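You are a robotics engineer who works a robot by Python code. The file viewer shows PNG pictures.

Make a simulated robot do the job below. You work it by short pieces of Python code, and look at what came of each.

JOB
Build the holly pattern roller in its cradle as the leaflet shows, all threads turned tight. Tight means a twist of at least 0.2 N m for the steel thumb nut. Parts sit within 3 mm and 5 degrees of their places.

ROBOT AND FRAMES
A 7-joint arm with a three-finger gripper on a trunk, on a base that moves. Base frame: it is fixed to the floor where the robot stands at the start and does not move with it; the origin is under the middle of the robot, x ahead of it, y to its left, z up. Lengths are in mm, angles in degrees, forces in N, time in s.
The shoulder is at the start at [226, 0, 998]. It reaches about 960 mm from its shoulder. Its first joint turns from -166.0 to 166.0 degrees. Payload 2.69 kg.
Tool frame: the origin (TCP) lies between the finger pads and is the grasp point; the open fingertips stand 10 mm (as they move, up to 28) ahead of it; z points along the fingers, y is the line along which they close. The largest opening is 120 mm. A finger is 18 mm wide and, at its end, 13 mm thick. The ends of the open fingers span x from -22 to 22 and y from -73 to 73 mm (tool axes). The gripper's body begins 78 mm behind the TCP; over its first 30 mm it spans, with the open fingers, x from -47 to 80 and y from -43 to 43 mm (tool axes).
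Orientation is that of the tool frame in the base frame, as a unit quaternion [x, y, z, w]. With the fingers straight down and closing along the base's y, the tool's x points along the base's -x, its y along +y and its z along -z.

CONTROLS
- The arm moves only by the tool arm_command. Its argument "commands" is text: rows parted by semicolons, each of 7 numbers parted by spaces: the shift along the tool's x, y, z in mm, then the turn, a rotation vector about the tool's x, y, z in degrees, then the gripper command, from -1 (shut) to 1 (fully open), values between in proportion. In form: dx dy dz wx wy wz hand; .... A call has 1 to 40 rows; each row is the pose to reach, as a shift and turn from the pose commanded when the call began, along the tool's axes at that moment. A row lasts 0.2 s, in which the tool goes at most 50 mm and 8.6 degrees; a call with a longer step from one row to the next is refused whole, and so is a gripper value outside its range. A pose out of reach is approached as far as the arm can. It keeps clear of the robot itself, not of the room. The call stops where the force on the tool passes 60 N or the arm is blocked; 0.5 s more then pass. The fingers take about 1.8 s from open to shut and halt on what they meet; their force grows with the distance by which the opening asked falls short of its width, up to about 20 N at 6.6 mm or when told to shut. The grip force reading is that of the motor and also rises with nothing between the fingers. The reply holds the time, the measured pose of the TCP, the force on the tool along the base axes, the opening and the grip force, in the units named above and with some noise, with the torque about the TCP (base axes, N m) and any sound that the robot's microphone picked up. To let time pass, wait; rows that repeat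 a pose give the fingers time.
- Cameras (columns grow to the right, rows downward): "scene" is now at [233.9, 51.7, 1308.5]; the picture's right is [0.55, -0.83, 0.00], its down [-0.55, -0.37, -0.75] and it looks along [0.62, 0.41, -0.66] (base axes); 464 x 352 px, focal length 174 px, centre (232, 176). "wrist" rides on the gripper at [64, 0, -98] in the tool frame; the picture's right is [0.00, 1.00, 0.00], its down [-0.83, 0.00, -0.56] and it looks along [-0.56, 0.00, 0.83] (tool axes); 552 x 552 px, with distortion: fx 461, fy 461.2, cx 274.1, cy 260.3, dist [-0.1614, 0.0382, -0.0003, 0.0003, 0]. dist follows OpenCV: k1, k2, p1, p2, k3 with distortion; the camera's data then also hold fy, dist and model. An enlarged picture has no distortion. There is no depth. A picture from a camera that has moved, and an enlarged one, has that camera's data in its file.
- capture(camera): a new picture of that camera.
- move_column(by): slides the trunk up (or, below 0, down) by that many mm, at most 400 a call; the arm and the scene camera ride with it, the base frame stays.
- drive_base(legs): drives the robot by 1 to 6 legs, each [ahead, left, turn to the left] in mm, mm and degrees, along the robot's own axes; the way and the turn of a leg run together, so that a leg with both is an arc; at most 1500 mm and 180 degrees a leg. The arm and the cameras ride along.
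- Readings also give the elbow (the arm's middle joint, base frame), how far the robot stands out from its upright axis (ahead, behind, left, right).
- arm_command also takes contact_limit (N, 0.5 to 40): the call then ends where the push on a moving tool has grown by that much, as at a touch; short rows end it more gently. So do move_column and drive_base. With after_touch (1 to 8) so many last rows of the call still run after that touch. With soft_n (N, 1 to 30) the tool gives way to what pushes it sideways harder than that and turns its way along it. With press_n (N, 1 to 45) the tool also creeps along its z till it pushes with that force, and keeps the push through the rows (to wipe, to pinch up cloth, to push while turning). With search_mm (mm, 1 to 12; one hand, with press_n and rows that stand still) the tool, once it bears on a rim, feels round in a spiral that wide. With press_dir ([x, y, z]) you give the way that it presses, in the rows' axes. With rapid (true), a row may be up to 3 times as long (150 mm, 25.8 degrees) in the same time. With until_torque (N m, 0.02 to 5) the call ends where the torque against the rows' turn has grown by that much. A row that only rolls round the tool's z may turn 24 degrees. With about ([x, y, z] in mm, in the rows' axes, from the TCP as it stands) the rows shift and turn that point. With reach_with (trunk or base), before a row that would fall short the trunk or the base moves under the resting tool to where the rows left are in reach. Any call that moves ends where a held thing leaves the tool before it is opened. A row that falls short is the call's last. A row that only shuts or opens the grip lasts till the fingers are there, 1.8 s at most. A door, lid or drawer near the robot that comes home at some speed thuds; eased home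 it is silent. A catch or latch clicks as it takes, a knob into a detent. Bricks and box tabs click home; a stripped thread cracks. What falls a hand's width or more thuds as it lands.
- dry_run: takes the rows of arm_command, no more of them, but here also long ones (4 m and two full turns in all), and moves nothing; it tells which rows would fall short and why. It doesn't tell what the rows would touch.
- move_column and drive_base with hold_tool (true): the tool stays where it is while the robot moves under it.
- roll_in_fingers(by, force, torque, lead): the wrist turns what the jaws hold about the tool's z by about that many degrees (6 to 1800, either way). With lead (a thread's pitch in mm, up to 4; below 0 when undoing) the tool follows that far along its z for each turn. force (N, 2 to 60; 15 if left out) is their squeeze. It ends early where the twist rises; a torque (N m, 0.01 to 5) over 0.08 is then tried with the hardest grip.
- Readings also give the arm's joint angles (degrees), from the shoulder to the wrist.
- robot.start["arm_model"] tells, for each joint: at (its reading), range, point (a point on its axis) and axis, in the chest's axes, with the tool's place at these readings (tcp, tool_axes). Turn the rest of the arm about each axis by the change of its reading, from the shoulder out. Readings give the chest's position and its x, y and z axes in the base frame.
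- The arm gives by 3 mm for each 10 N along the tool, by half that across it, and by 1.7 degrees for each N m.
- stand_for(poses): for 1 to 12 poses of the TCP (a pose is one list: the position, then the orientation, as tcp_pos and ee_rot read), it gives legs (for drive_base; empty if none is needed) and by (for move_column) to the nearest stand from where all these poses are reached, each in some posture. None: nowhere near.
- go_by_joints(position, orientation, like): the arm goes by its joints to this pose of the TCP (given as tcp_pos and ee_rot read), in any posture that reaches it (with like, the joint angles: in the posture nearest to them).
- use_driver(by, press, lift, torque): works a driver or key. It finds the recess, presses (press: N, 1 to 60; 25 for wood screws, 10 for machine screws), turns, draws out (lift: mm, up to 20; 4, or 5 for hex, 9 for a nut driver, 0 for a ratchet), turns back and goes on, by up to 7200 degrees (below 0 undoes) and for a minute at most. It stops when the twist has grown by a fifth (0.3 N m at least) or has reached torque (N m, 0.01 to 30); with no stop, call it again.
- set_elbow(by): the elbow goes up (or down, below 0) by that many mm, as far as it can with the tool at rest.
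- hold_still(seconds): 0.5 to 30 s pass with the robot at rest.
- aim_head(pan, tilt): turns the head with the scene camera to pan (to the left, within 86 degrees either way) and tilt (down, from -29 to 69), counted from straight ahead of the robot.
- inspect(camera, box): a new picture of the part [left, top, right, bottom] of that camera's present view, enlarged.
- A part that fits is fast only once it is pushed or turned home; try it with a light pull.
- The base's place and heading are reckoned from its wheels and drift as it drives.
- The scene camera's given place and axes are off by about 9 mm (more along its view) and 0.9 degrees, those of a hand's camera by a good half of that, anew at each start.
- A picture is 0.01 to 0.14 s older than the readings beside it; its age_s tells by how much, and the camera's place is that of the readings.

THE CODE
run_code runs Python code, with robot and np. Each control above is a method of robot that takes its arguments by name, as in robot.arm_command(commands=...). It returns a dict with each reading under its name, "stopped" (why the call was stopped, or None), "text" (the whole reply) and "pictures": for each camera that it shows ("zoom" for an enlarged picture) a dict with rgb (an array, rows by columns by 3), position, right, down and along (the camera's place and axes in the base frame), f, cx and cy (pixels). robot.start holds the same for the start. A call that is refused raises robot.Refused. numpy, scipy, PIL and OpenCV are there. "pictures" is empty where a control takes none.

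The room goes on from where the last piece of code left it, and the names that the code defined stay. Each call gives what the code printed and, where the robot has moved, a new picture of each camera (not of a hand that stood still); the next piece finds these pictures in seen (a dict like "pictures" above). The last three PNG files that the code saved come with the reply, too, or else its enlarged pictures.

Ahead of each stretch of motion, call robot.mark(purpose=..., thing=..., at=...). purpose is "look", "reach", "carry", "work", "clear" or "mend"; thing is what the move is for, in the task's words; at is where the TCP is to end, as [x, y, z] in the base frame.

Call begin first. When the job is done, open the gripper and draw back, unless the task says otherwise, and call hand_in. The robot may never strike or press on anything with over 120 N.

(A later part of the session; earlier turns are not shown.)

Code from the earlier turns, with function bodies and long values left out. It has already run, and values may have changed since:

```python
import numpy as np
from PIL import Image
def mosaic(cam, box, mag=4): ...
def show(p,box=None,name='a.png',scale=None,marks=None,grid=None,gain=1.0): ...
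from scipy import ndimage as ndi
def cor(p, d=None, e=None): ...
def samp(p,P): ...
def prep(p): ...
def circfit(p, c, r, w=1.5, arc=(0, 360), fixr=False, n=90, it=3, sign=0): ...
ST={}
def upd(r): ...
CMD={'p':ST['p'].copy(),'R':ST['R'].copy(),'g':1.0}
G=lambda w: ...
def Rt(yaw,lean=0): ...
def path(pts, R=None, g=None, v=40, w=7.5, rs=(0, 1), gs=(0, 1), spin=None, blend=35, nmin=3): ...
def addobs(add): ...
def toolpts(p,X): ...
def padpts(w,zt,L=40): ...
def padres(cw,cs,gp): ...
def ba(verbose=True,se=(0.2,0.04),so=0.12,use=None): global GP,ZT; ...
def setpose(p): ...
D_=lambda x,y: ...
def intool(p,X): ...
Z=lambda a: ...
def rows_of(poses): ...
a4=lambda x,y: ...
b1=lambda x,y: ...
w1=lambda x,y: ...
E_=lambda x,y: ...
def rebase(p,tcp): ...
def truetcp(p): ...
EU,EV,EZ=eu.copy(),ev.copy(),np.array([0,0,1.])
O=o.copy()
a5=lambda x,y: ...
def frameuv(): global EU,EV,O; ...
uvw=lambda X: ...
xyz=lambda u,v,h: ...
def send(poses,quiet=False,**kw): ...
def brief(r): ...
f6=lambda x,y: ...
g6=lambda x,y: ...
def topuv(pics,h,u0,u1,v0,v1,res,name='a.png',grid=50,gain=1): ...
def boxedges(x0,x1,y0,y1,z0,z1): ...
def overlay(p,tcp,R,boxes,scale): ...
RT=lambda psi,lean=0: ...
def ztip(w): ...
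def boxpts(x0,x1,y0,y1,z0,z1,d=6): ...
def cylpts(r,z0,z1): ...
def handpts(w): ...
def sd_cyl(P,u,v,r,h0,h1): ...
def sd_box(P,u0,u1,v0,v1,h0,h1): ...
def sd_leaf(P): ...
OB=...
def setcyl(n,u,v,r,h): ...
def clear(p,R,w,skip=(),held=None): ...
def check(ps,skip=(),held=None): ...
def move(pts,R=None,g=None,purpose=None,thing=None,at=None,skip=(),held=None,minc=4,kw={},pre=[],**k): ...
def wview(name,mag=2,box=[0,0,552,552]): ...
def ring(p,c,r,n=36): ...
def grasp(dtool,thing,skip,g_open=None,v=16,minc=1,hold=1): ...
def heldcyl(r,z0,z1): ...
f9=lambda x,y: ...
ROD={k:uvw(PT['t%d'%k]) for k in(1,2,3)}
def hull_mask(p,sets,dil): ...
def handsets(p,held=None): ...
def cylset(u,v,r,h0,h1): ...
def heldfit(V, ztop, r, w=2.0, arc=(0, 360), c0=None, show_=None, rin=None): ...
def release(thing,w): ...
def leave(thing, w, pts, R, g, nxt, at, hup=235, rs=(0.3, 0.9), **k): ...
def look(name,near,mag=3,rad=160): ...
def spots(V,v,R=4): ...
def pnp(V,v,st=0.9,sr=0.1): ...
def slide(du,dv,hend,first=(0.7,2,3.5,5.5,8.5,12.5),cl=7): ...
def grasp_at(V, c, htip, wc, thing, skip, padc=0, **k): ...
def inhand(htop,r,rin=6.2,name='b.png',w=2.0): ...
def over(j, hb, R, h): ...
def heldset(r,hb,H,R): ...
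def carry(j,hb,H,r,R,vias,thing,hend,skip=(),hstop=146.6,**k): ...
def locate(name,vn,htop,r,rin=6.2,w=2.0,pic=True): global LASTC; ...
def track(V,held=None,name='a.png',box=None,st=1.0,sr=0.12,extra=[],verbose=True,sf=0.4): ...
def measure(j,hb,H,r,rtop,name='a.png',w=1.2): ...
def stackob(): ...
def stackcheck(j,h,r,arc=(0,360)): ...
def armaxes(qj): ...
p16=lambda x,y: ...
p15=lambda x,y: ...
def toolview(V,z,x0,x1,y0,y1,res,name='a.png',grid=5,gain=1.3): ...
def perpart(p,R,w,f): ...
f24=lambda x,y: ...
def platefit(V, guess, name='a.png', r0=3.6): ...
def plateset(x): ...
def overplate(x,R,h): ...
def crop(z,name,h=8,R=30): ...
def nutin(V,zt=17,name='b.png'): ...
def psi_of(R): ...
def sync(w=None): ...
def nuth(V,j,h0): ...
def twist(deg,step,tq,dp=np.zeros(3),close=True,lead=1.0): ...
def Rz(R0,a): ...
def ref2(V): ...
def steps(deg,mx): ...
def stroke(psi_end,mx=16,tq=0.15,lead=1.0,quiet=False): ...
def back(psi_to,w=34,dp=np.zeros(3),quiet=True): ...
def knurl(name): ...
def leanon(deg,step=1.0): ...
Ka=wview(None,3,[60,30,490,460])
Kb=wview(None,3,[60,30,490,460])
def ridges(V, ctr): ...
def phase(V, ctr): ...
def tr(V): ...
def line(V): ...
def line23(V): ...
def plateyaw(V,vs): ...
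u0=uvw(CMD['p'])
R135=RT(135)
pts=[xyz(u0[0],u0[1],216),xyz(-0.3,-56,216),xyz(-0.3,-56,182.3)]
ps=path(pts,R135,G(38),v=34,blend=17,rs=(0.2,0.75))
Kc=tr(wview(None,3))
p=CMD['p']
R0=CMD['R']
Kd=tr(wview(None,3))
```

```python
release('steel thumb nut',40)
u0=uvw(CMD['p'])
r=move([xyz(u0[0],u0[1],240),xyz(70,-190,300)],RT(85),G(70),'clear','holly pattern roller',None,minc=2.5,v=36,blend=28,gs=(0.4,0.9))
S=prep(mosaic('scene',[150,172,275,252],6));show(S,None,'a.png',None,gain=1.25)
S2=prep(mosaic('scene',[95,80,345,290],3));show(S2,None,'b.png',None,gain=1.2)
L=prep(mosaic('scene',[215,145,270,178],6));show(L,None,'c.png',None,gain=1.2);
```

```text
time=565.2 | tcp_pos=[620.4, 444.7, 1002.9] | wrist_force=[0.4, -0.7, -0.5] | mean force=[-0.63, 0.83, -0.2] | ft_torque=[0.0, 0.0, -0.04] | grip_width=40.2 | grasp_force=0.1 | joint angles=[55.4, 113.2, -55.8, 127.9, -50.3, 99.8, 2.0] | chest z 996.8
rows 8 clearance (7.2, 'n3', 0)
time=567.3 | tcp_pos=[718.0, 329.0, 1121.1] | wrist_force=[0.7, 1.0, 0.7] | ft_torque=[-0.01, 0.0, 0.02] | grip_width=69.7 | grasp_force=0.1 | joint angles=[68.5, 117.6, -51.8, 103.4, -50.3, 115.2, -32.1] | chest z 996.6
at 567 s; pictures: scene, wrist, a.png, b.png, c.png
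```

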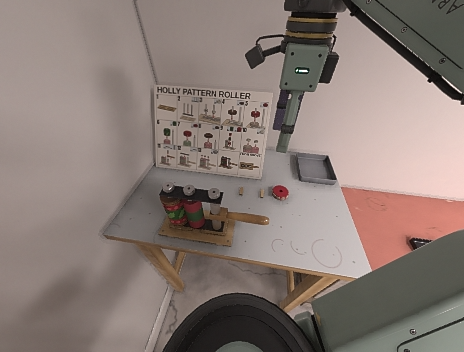

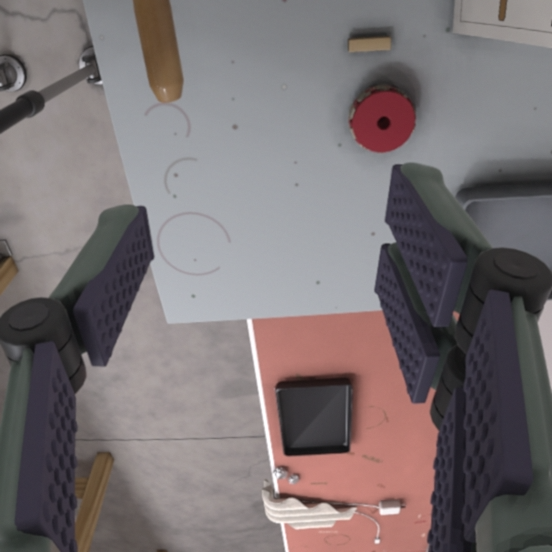

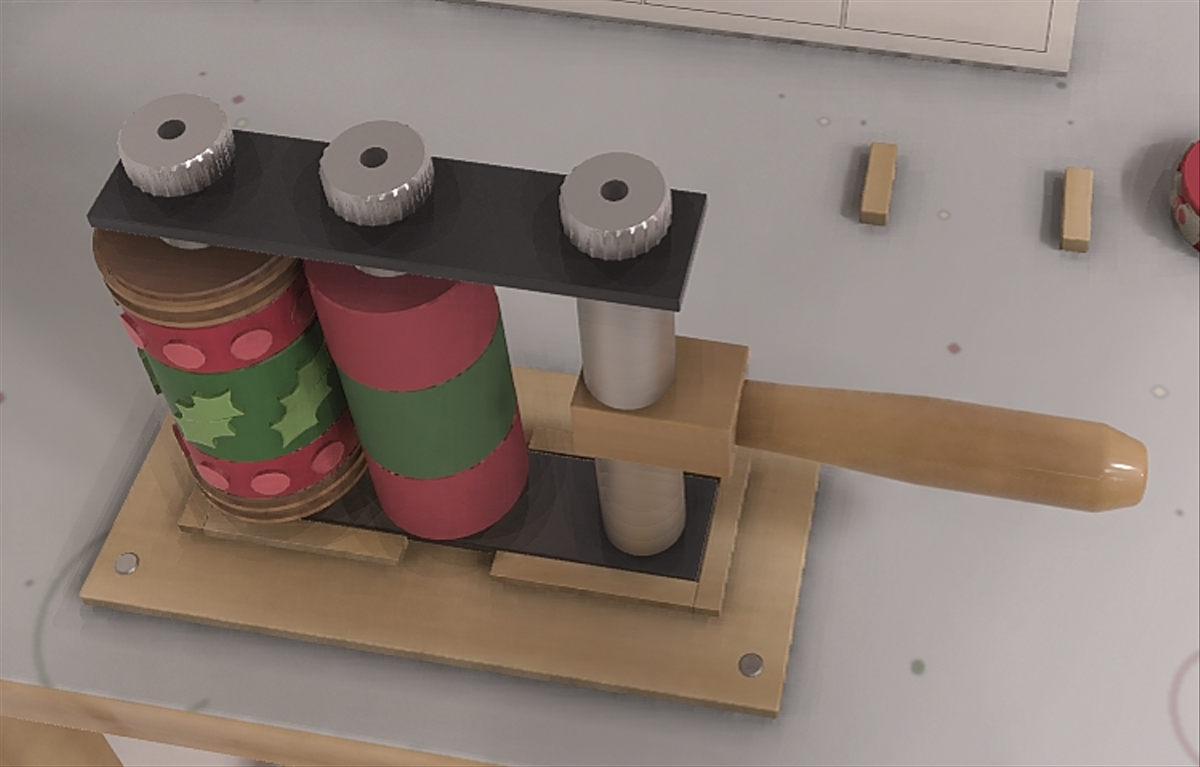

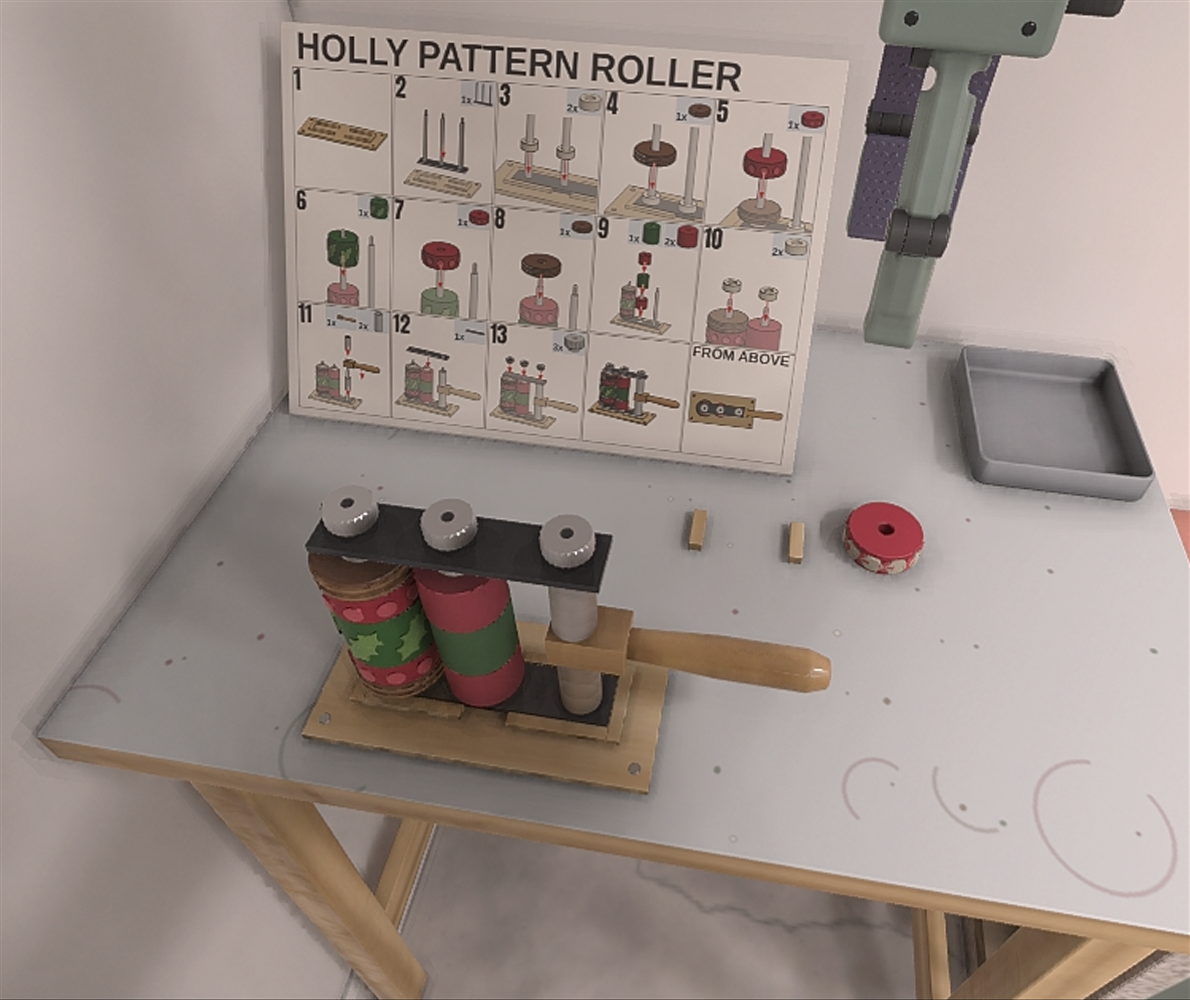

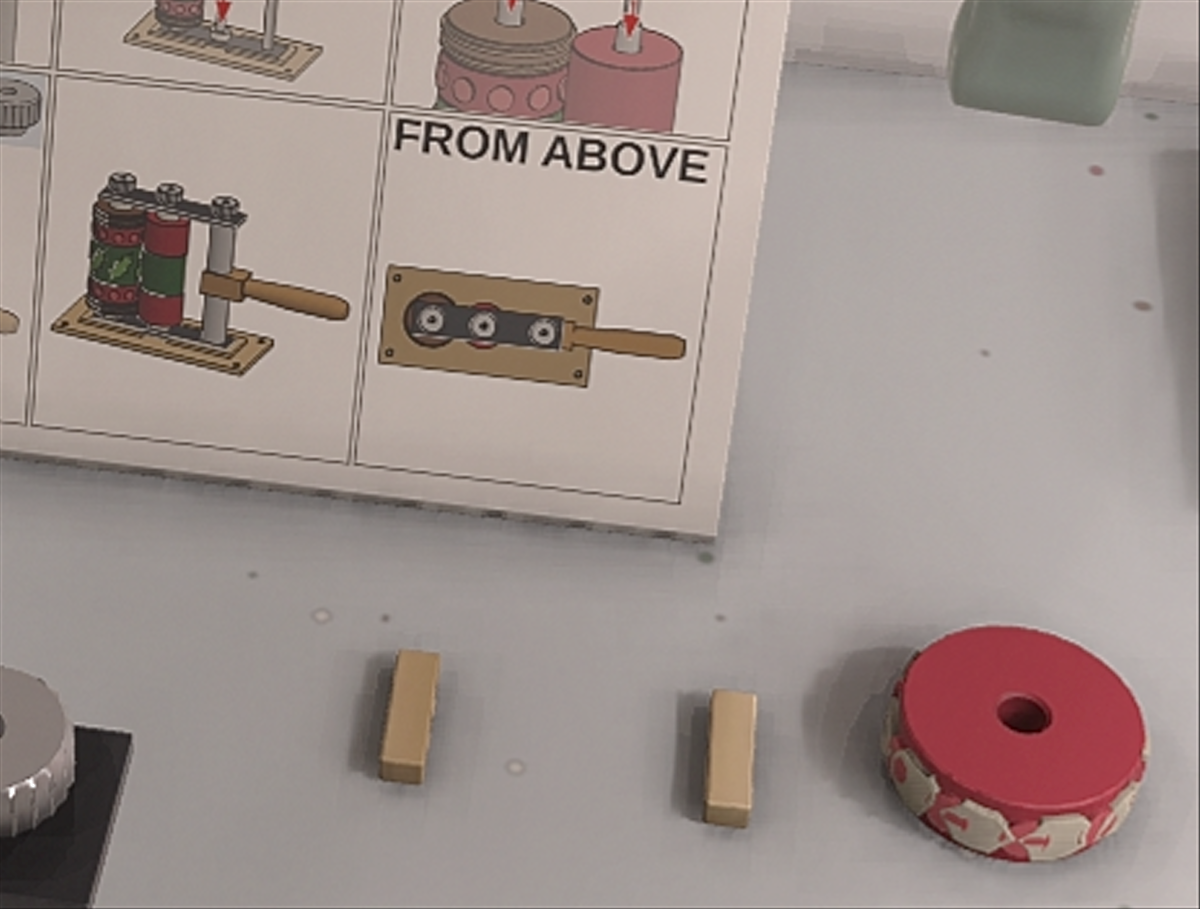

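```python
S['e']=np.zeros(6);qs=cor(S)
for j in (1,2,3):
    cb,rb,m,sb=circfit(qs,xyz(*ROD[j][:2],164.7),3.38,2.0);cb,rb,m,sb=circfit(qs,cb,3.38,0.6);print(j,uvw(cb),round(rb,2),round(sb,2))
V=wview('END',3);spots(V,'END');pnp(V,'END');q=cor(V)
a=topuv([q],76,-40,40,-210,-100,0.12,None,grid=10,gain=1.2);b=topuv([qs],88,-40,40,-130,-20,0.12,None,grid=10,gain=1.2)
Image.fromarray(np.vstack([a,b[:,:a.shape[1]]])).save('a.png')
topuv([qs],10,-50,50,-100,100,0.17,'b.png',grid=10,gain=1.3);
```

```text
1 [  1.66  57.36 164.7 ] 3.28 1.0
2 [  1.36   5.11 164.7 ] 3.3 1.0
3 [  0.98 -55.23 164.7 ] 3.32 1.0
spots []
at 567 s; pictures: a.png, b.png
```

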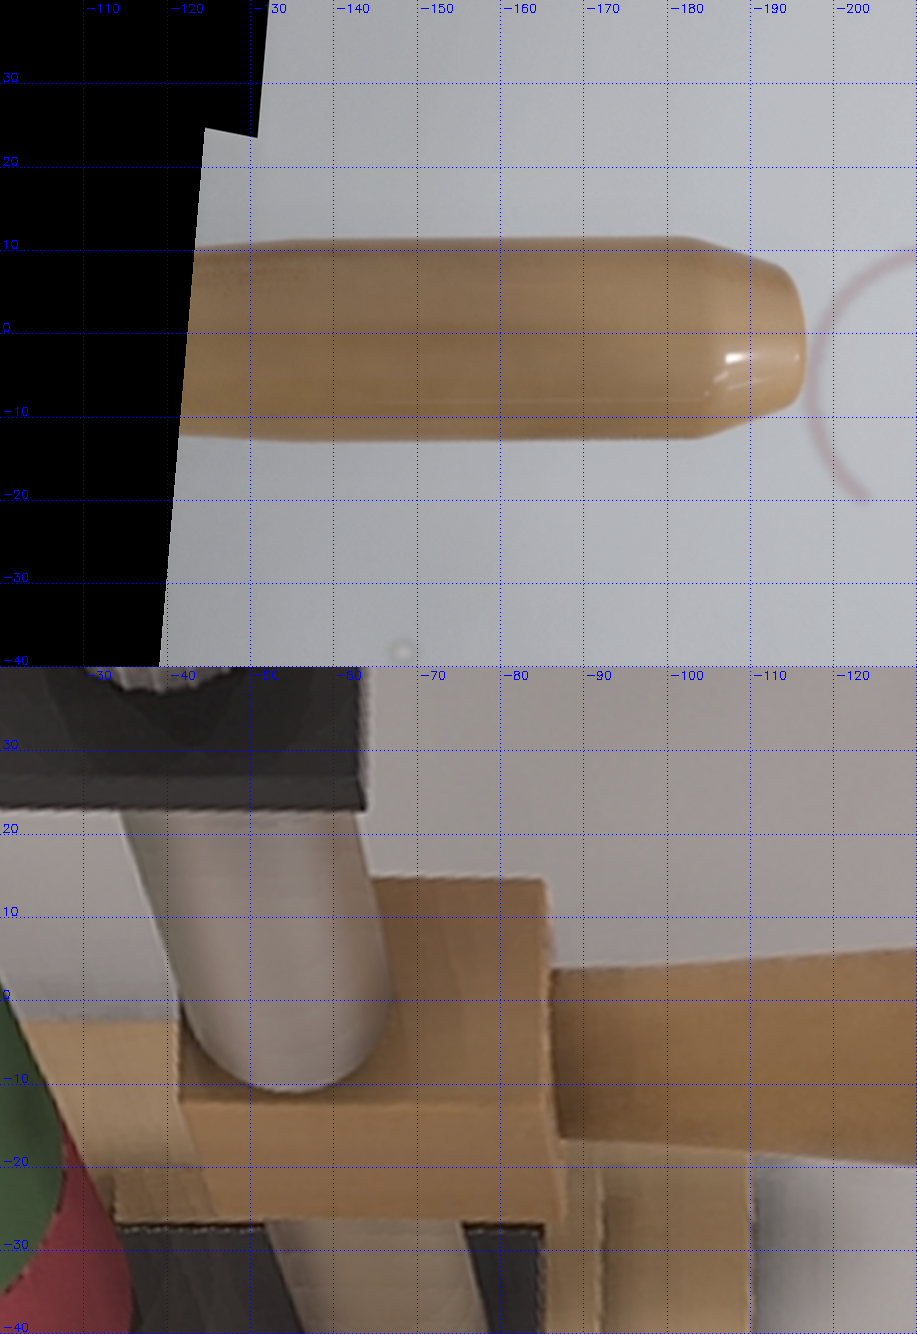

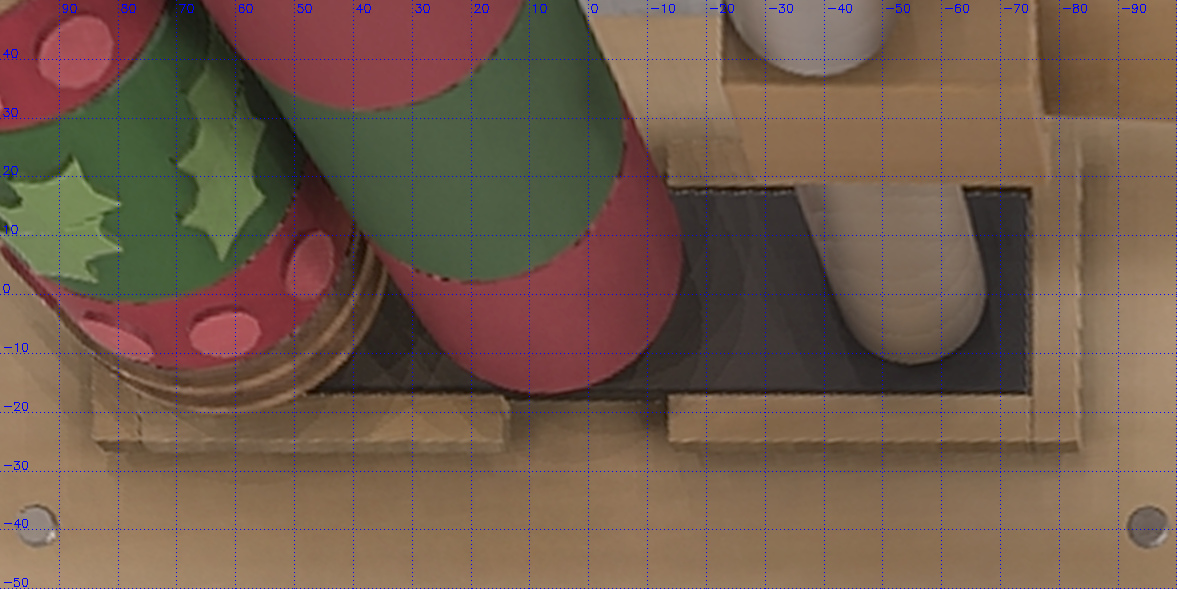

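Request:
hand_in()

```text
Handed in.
```

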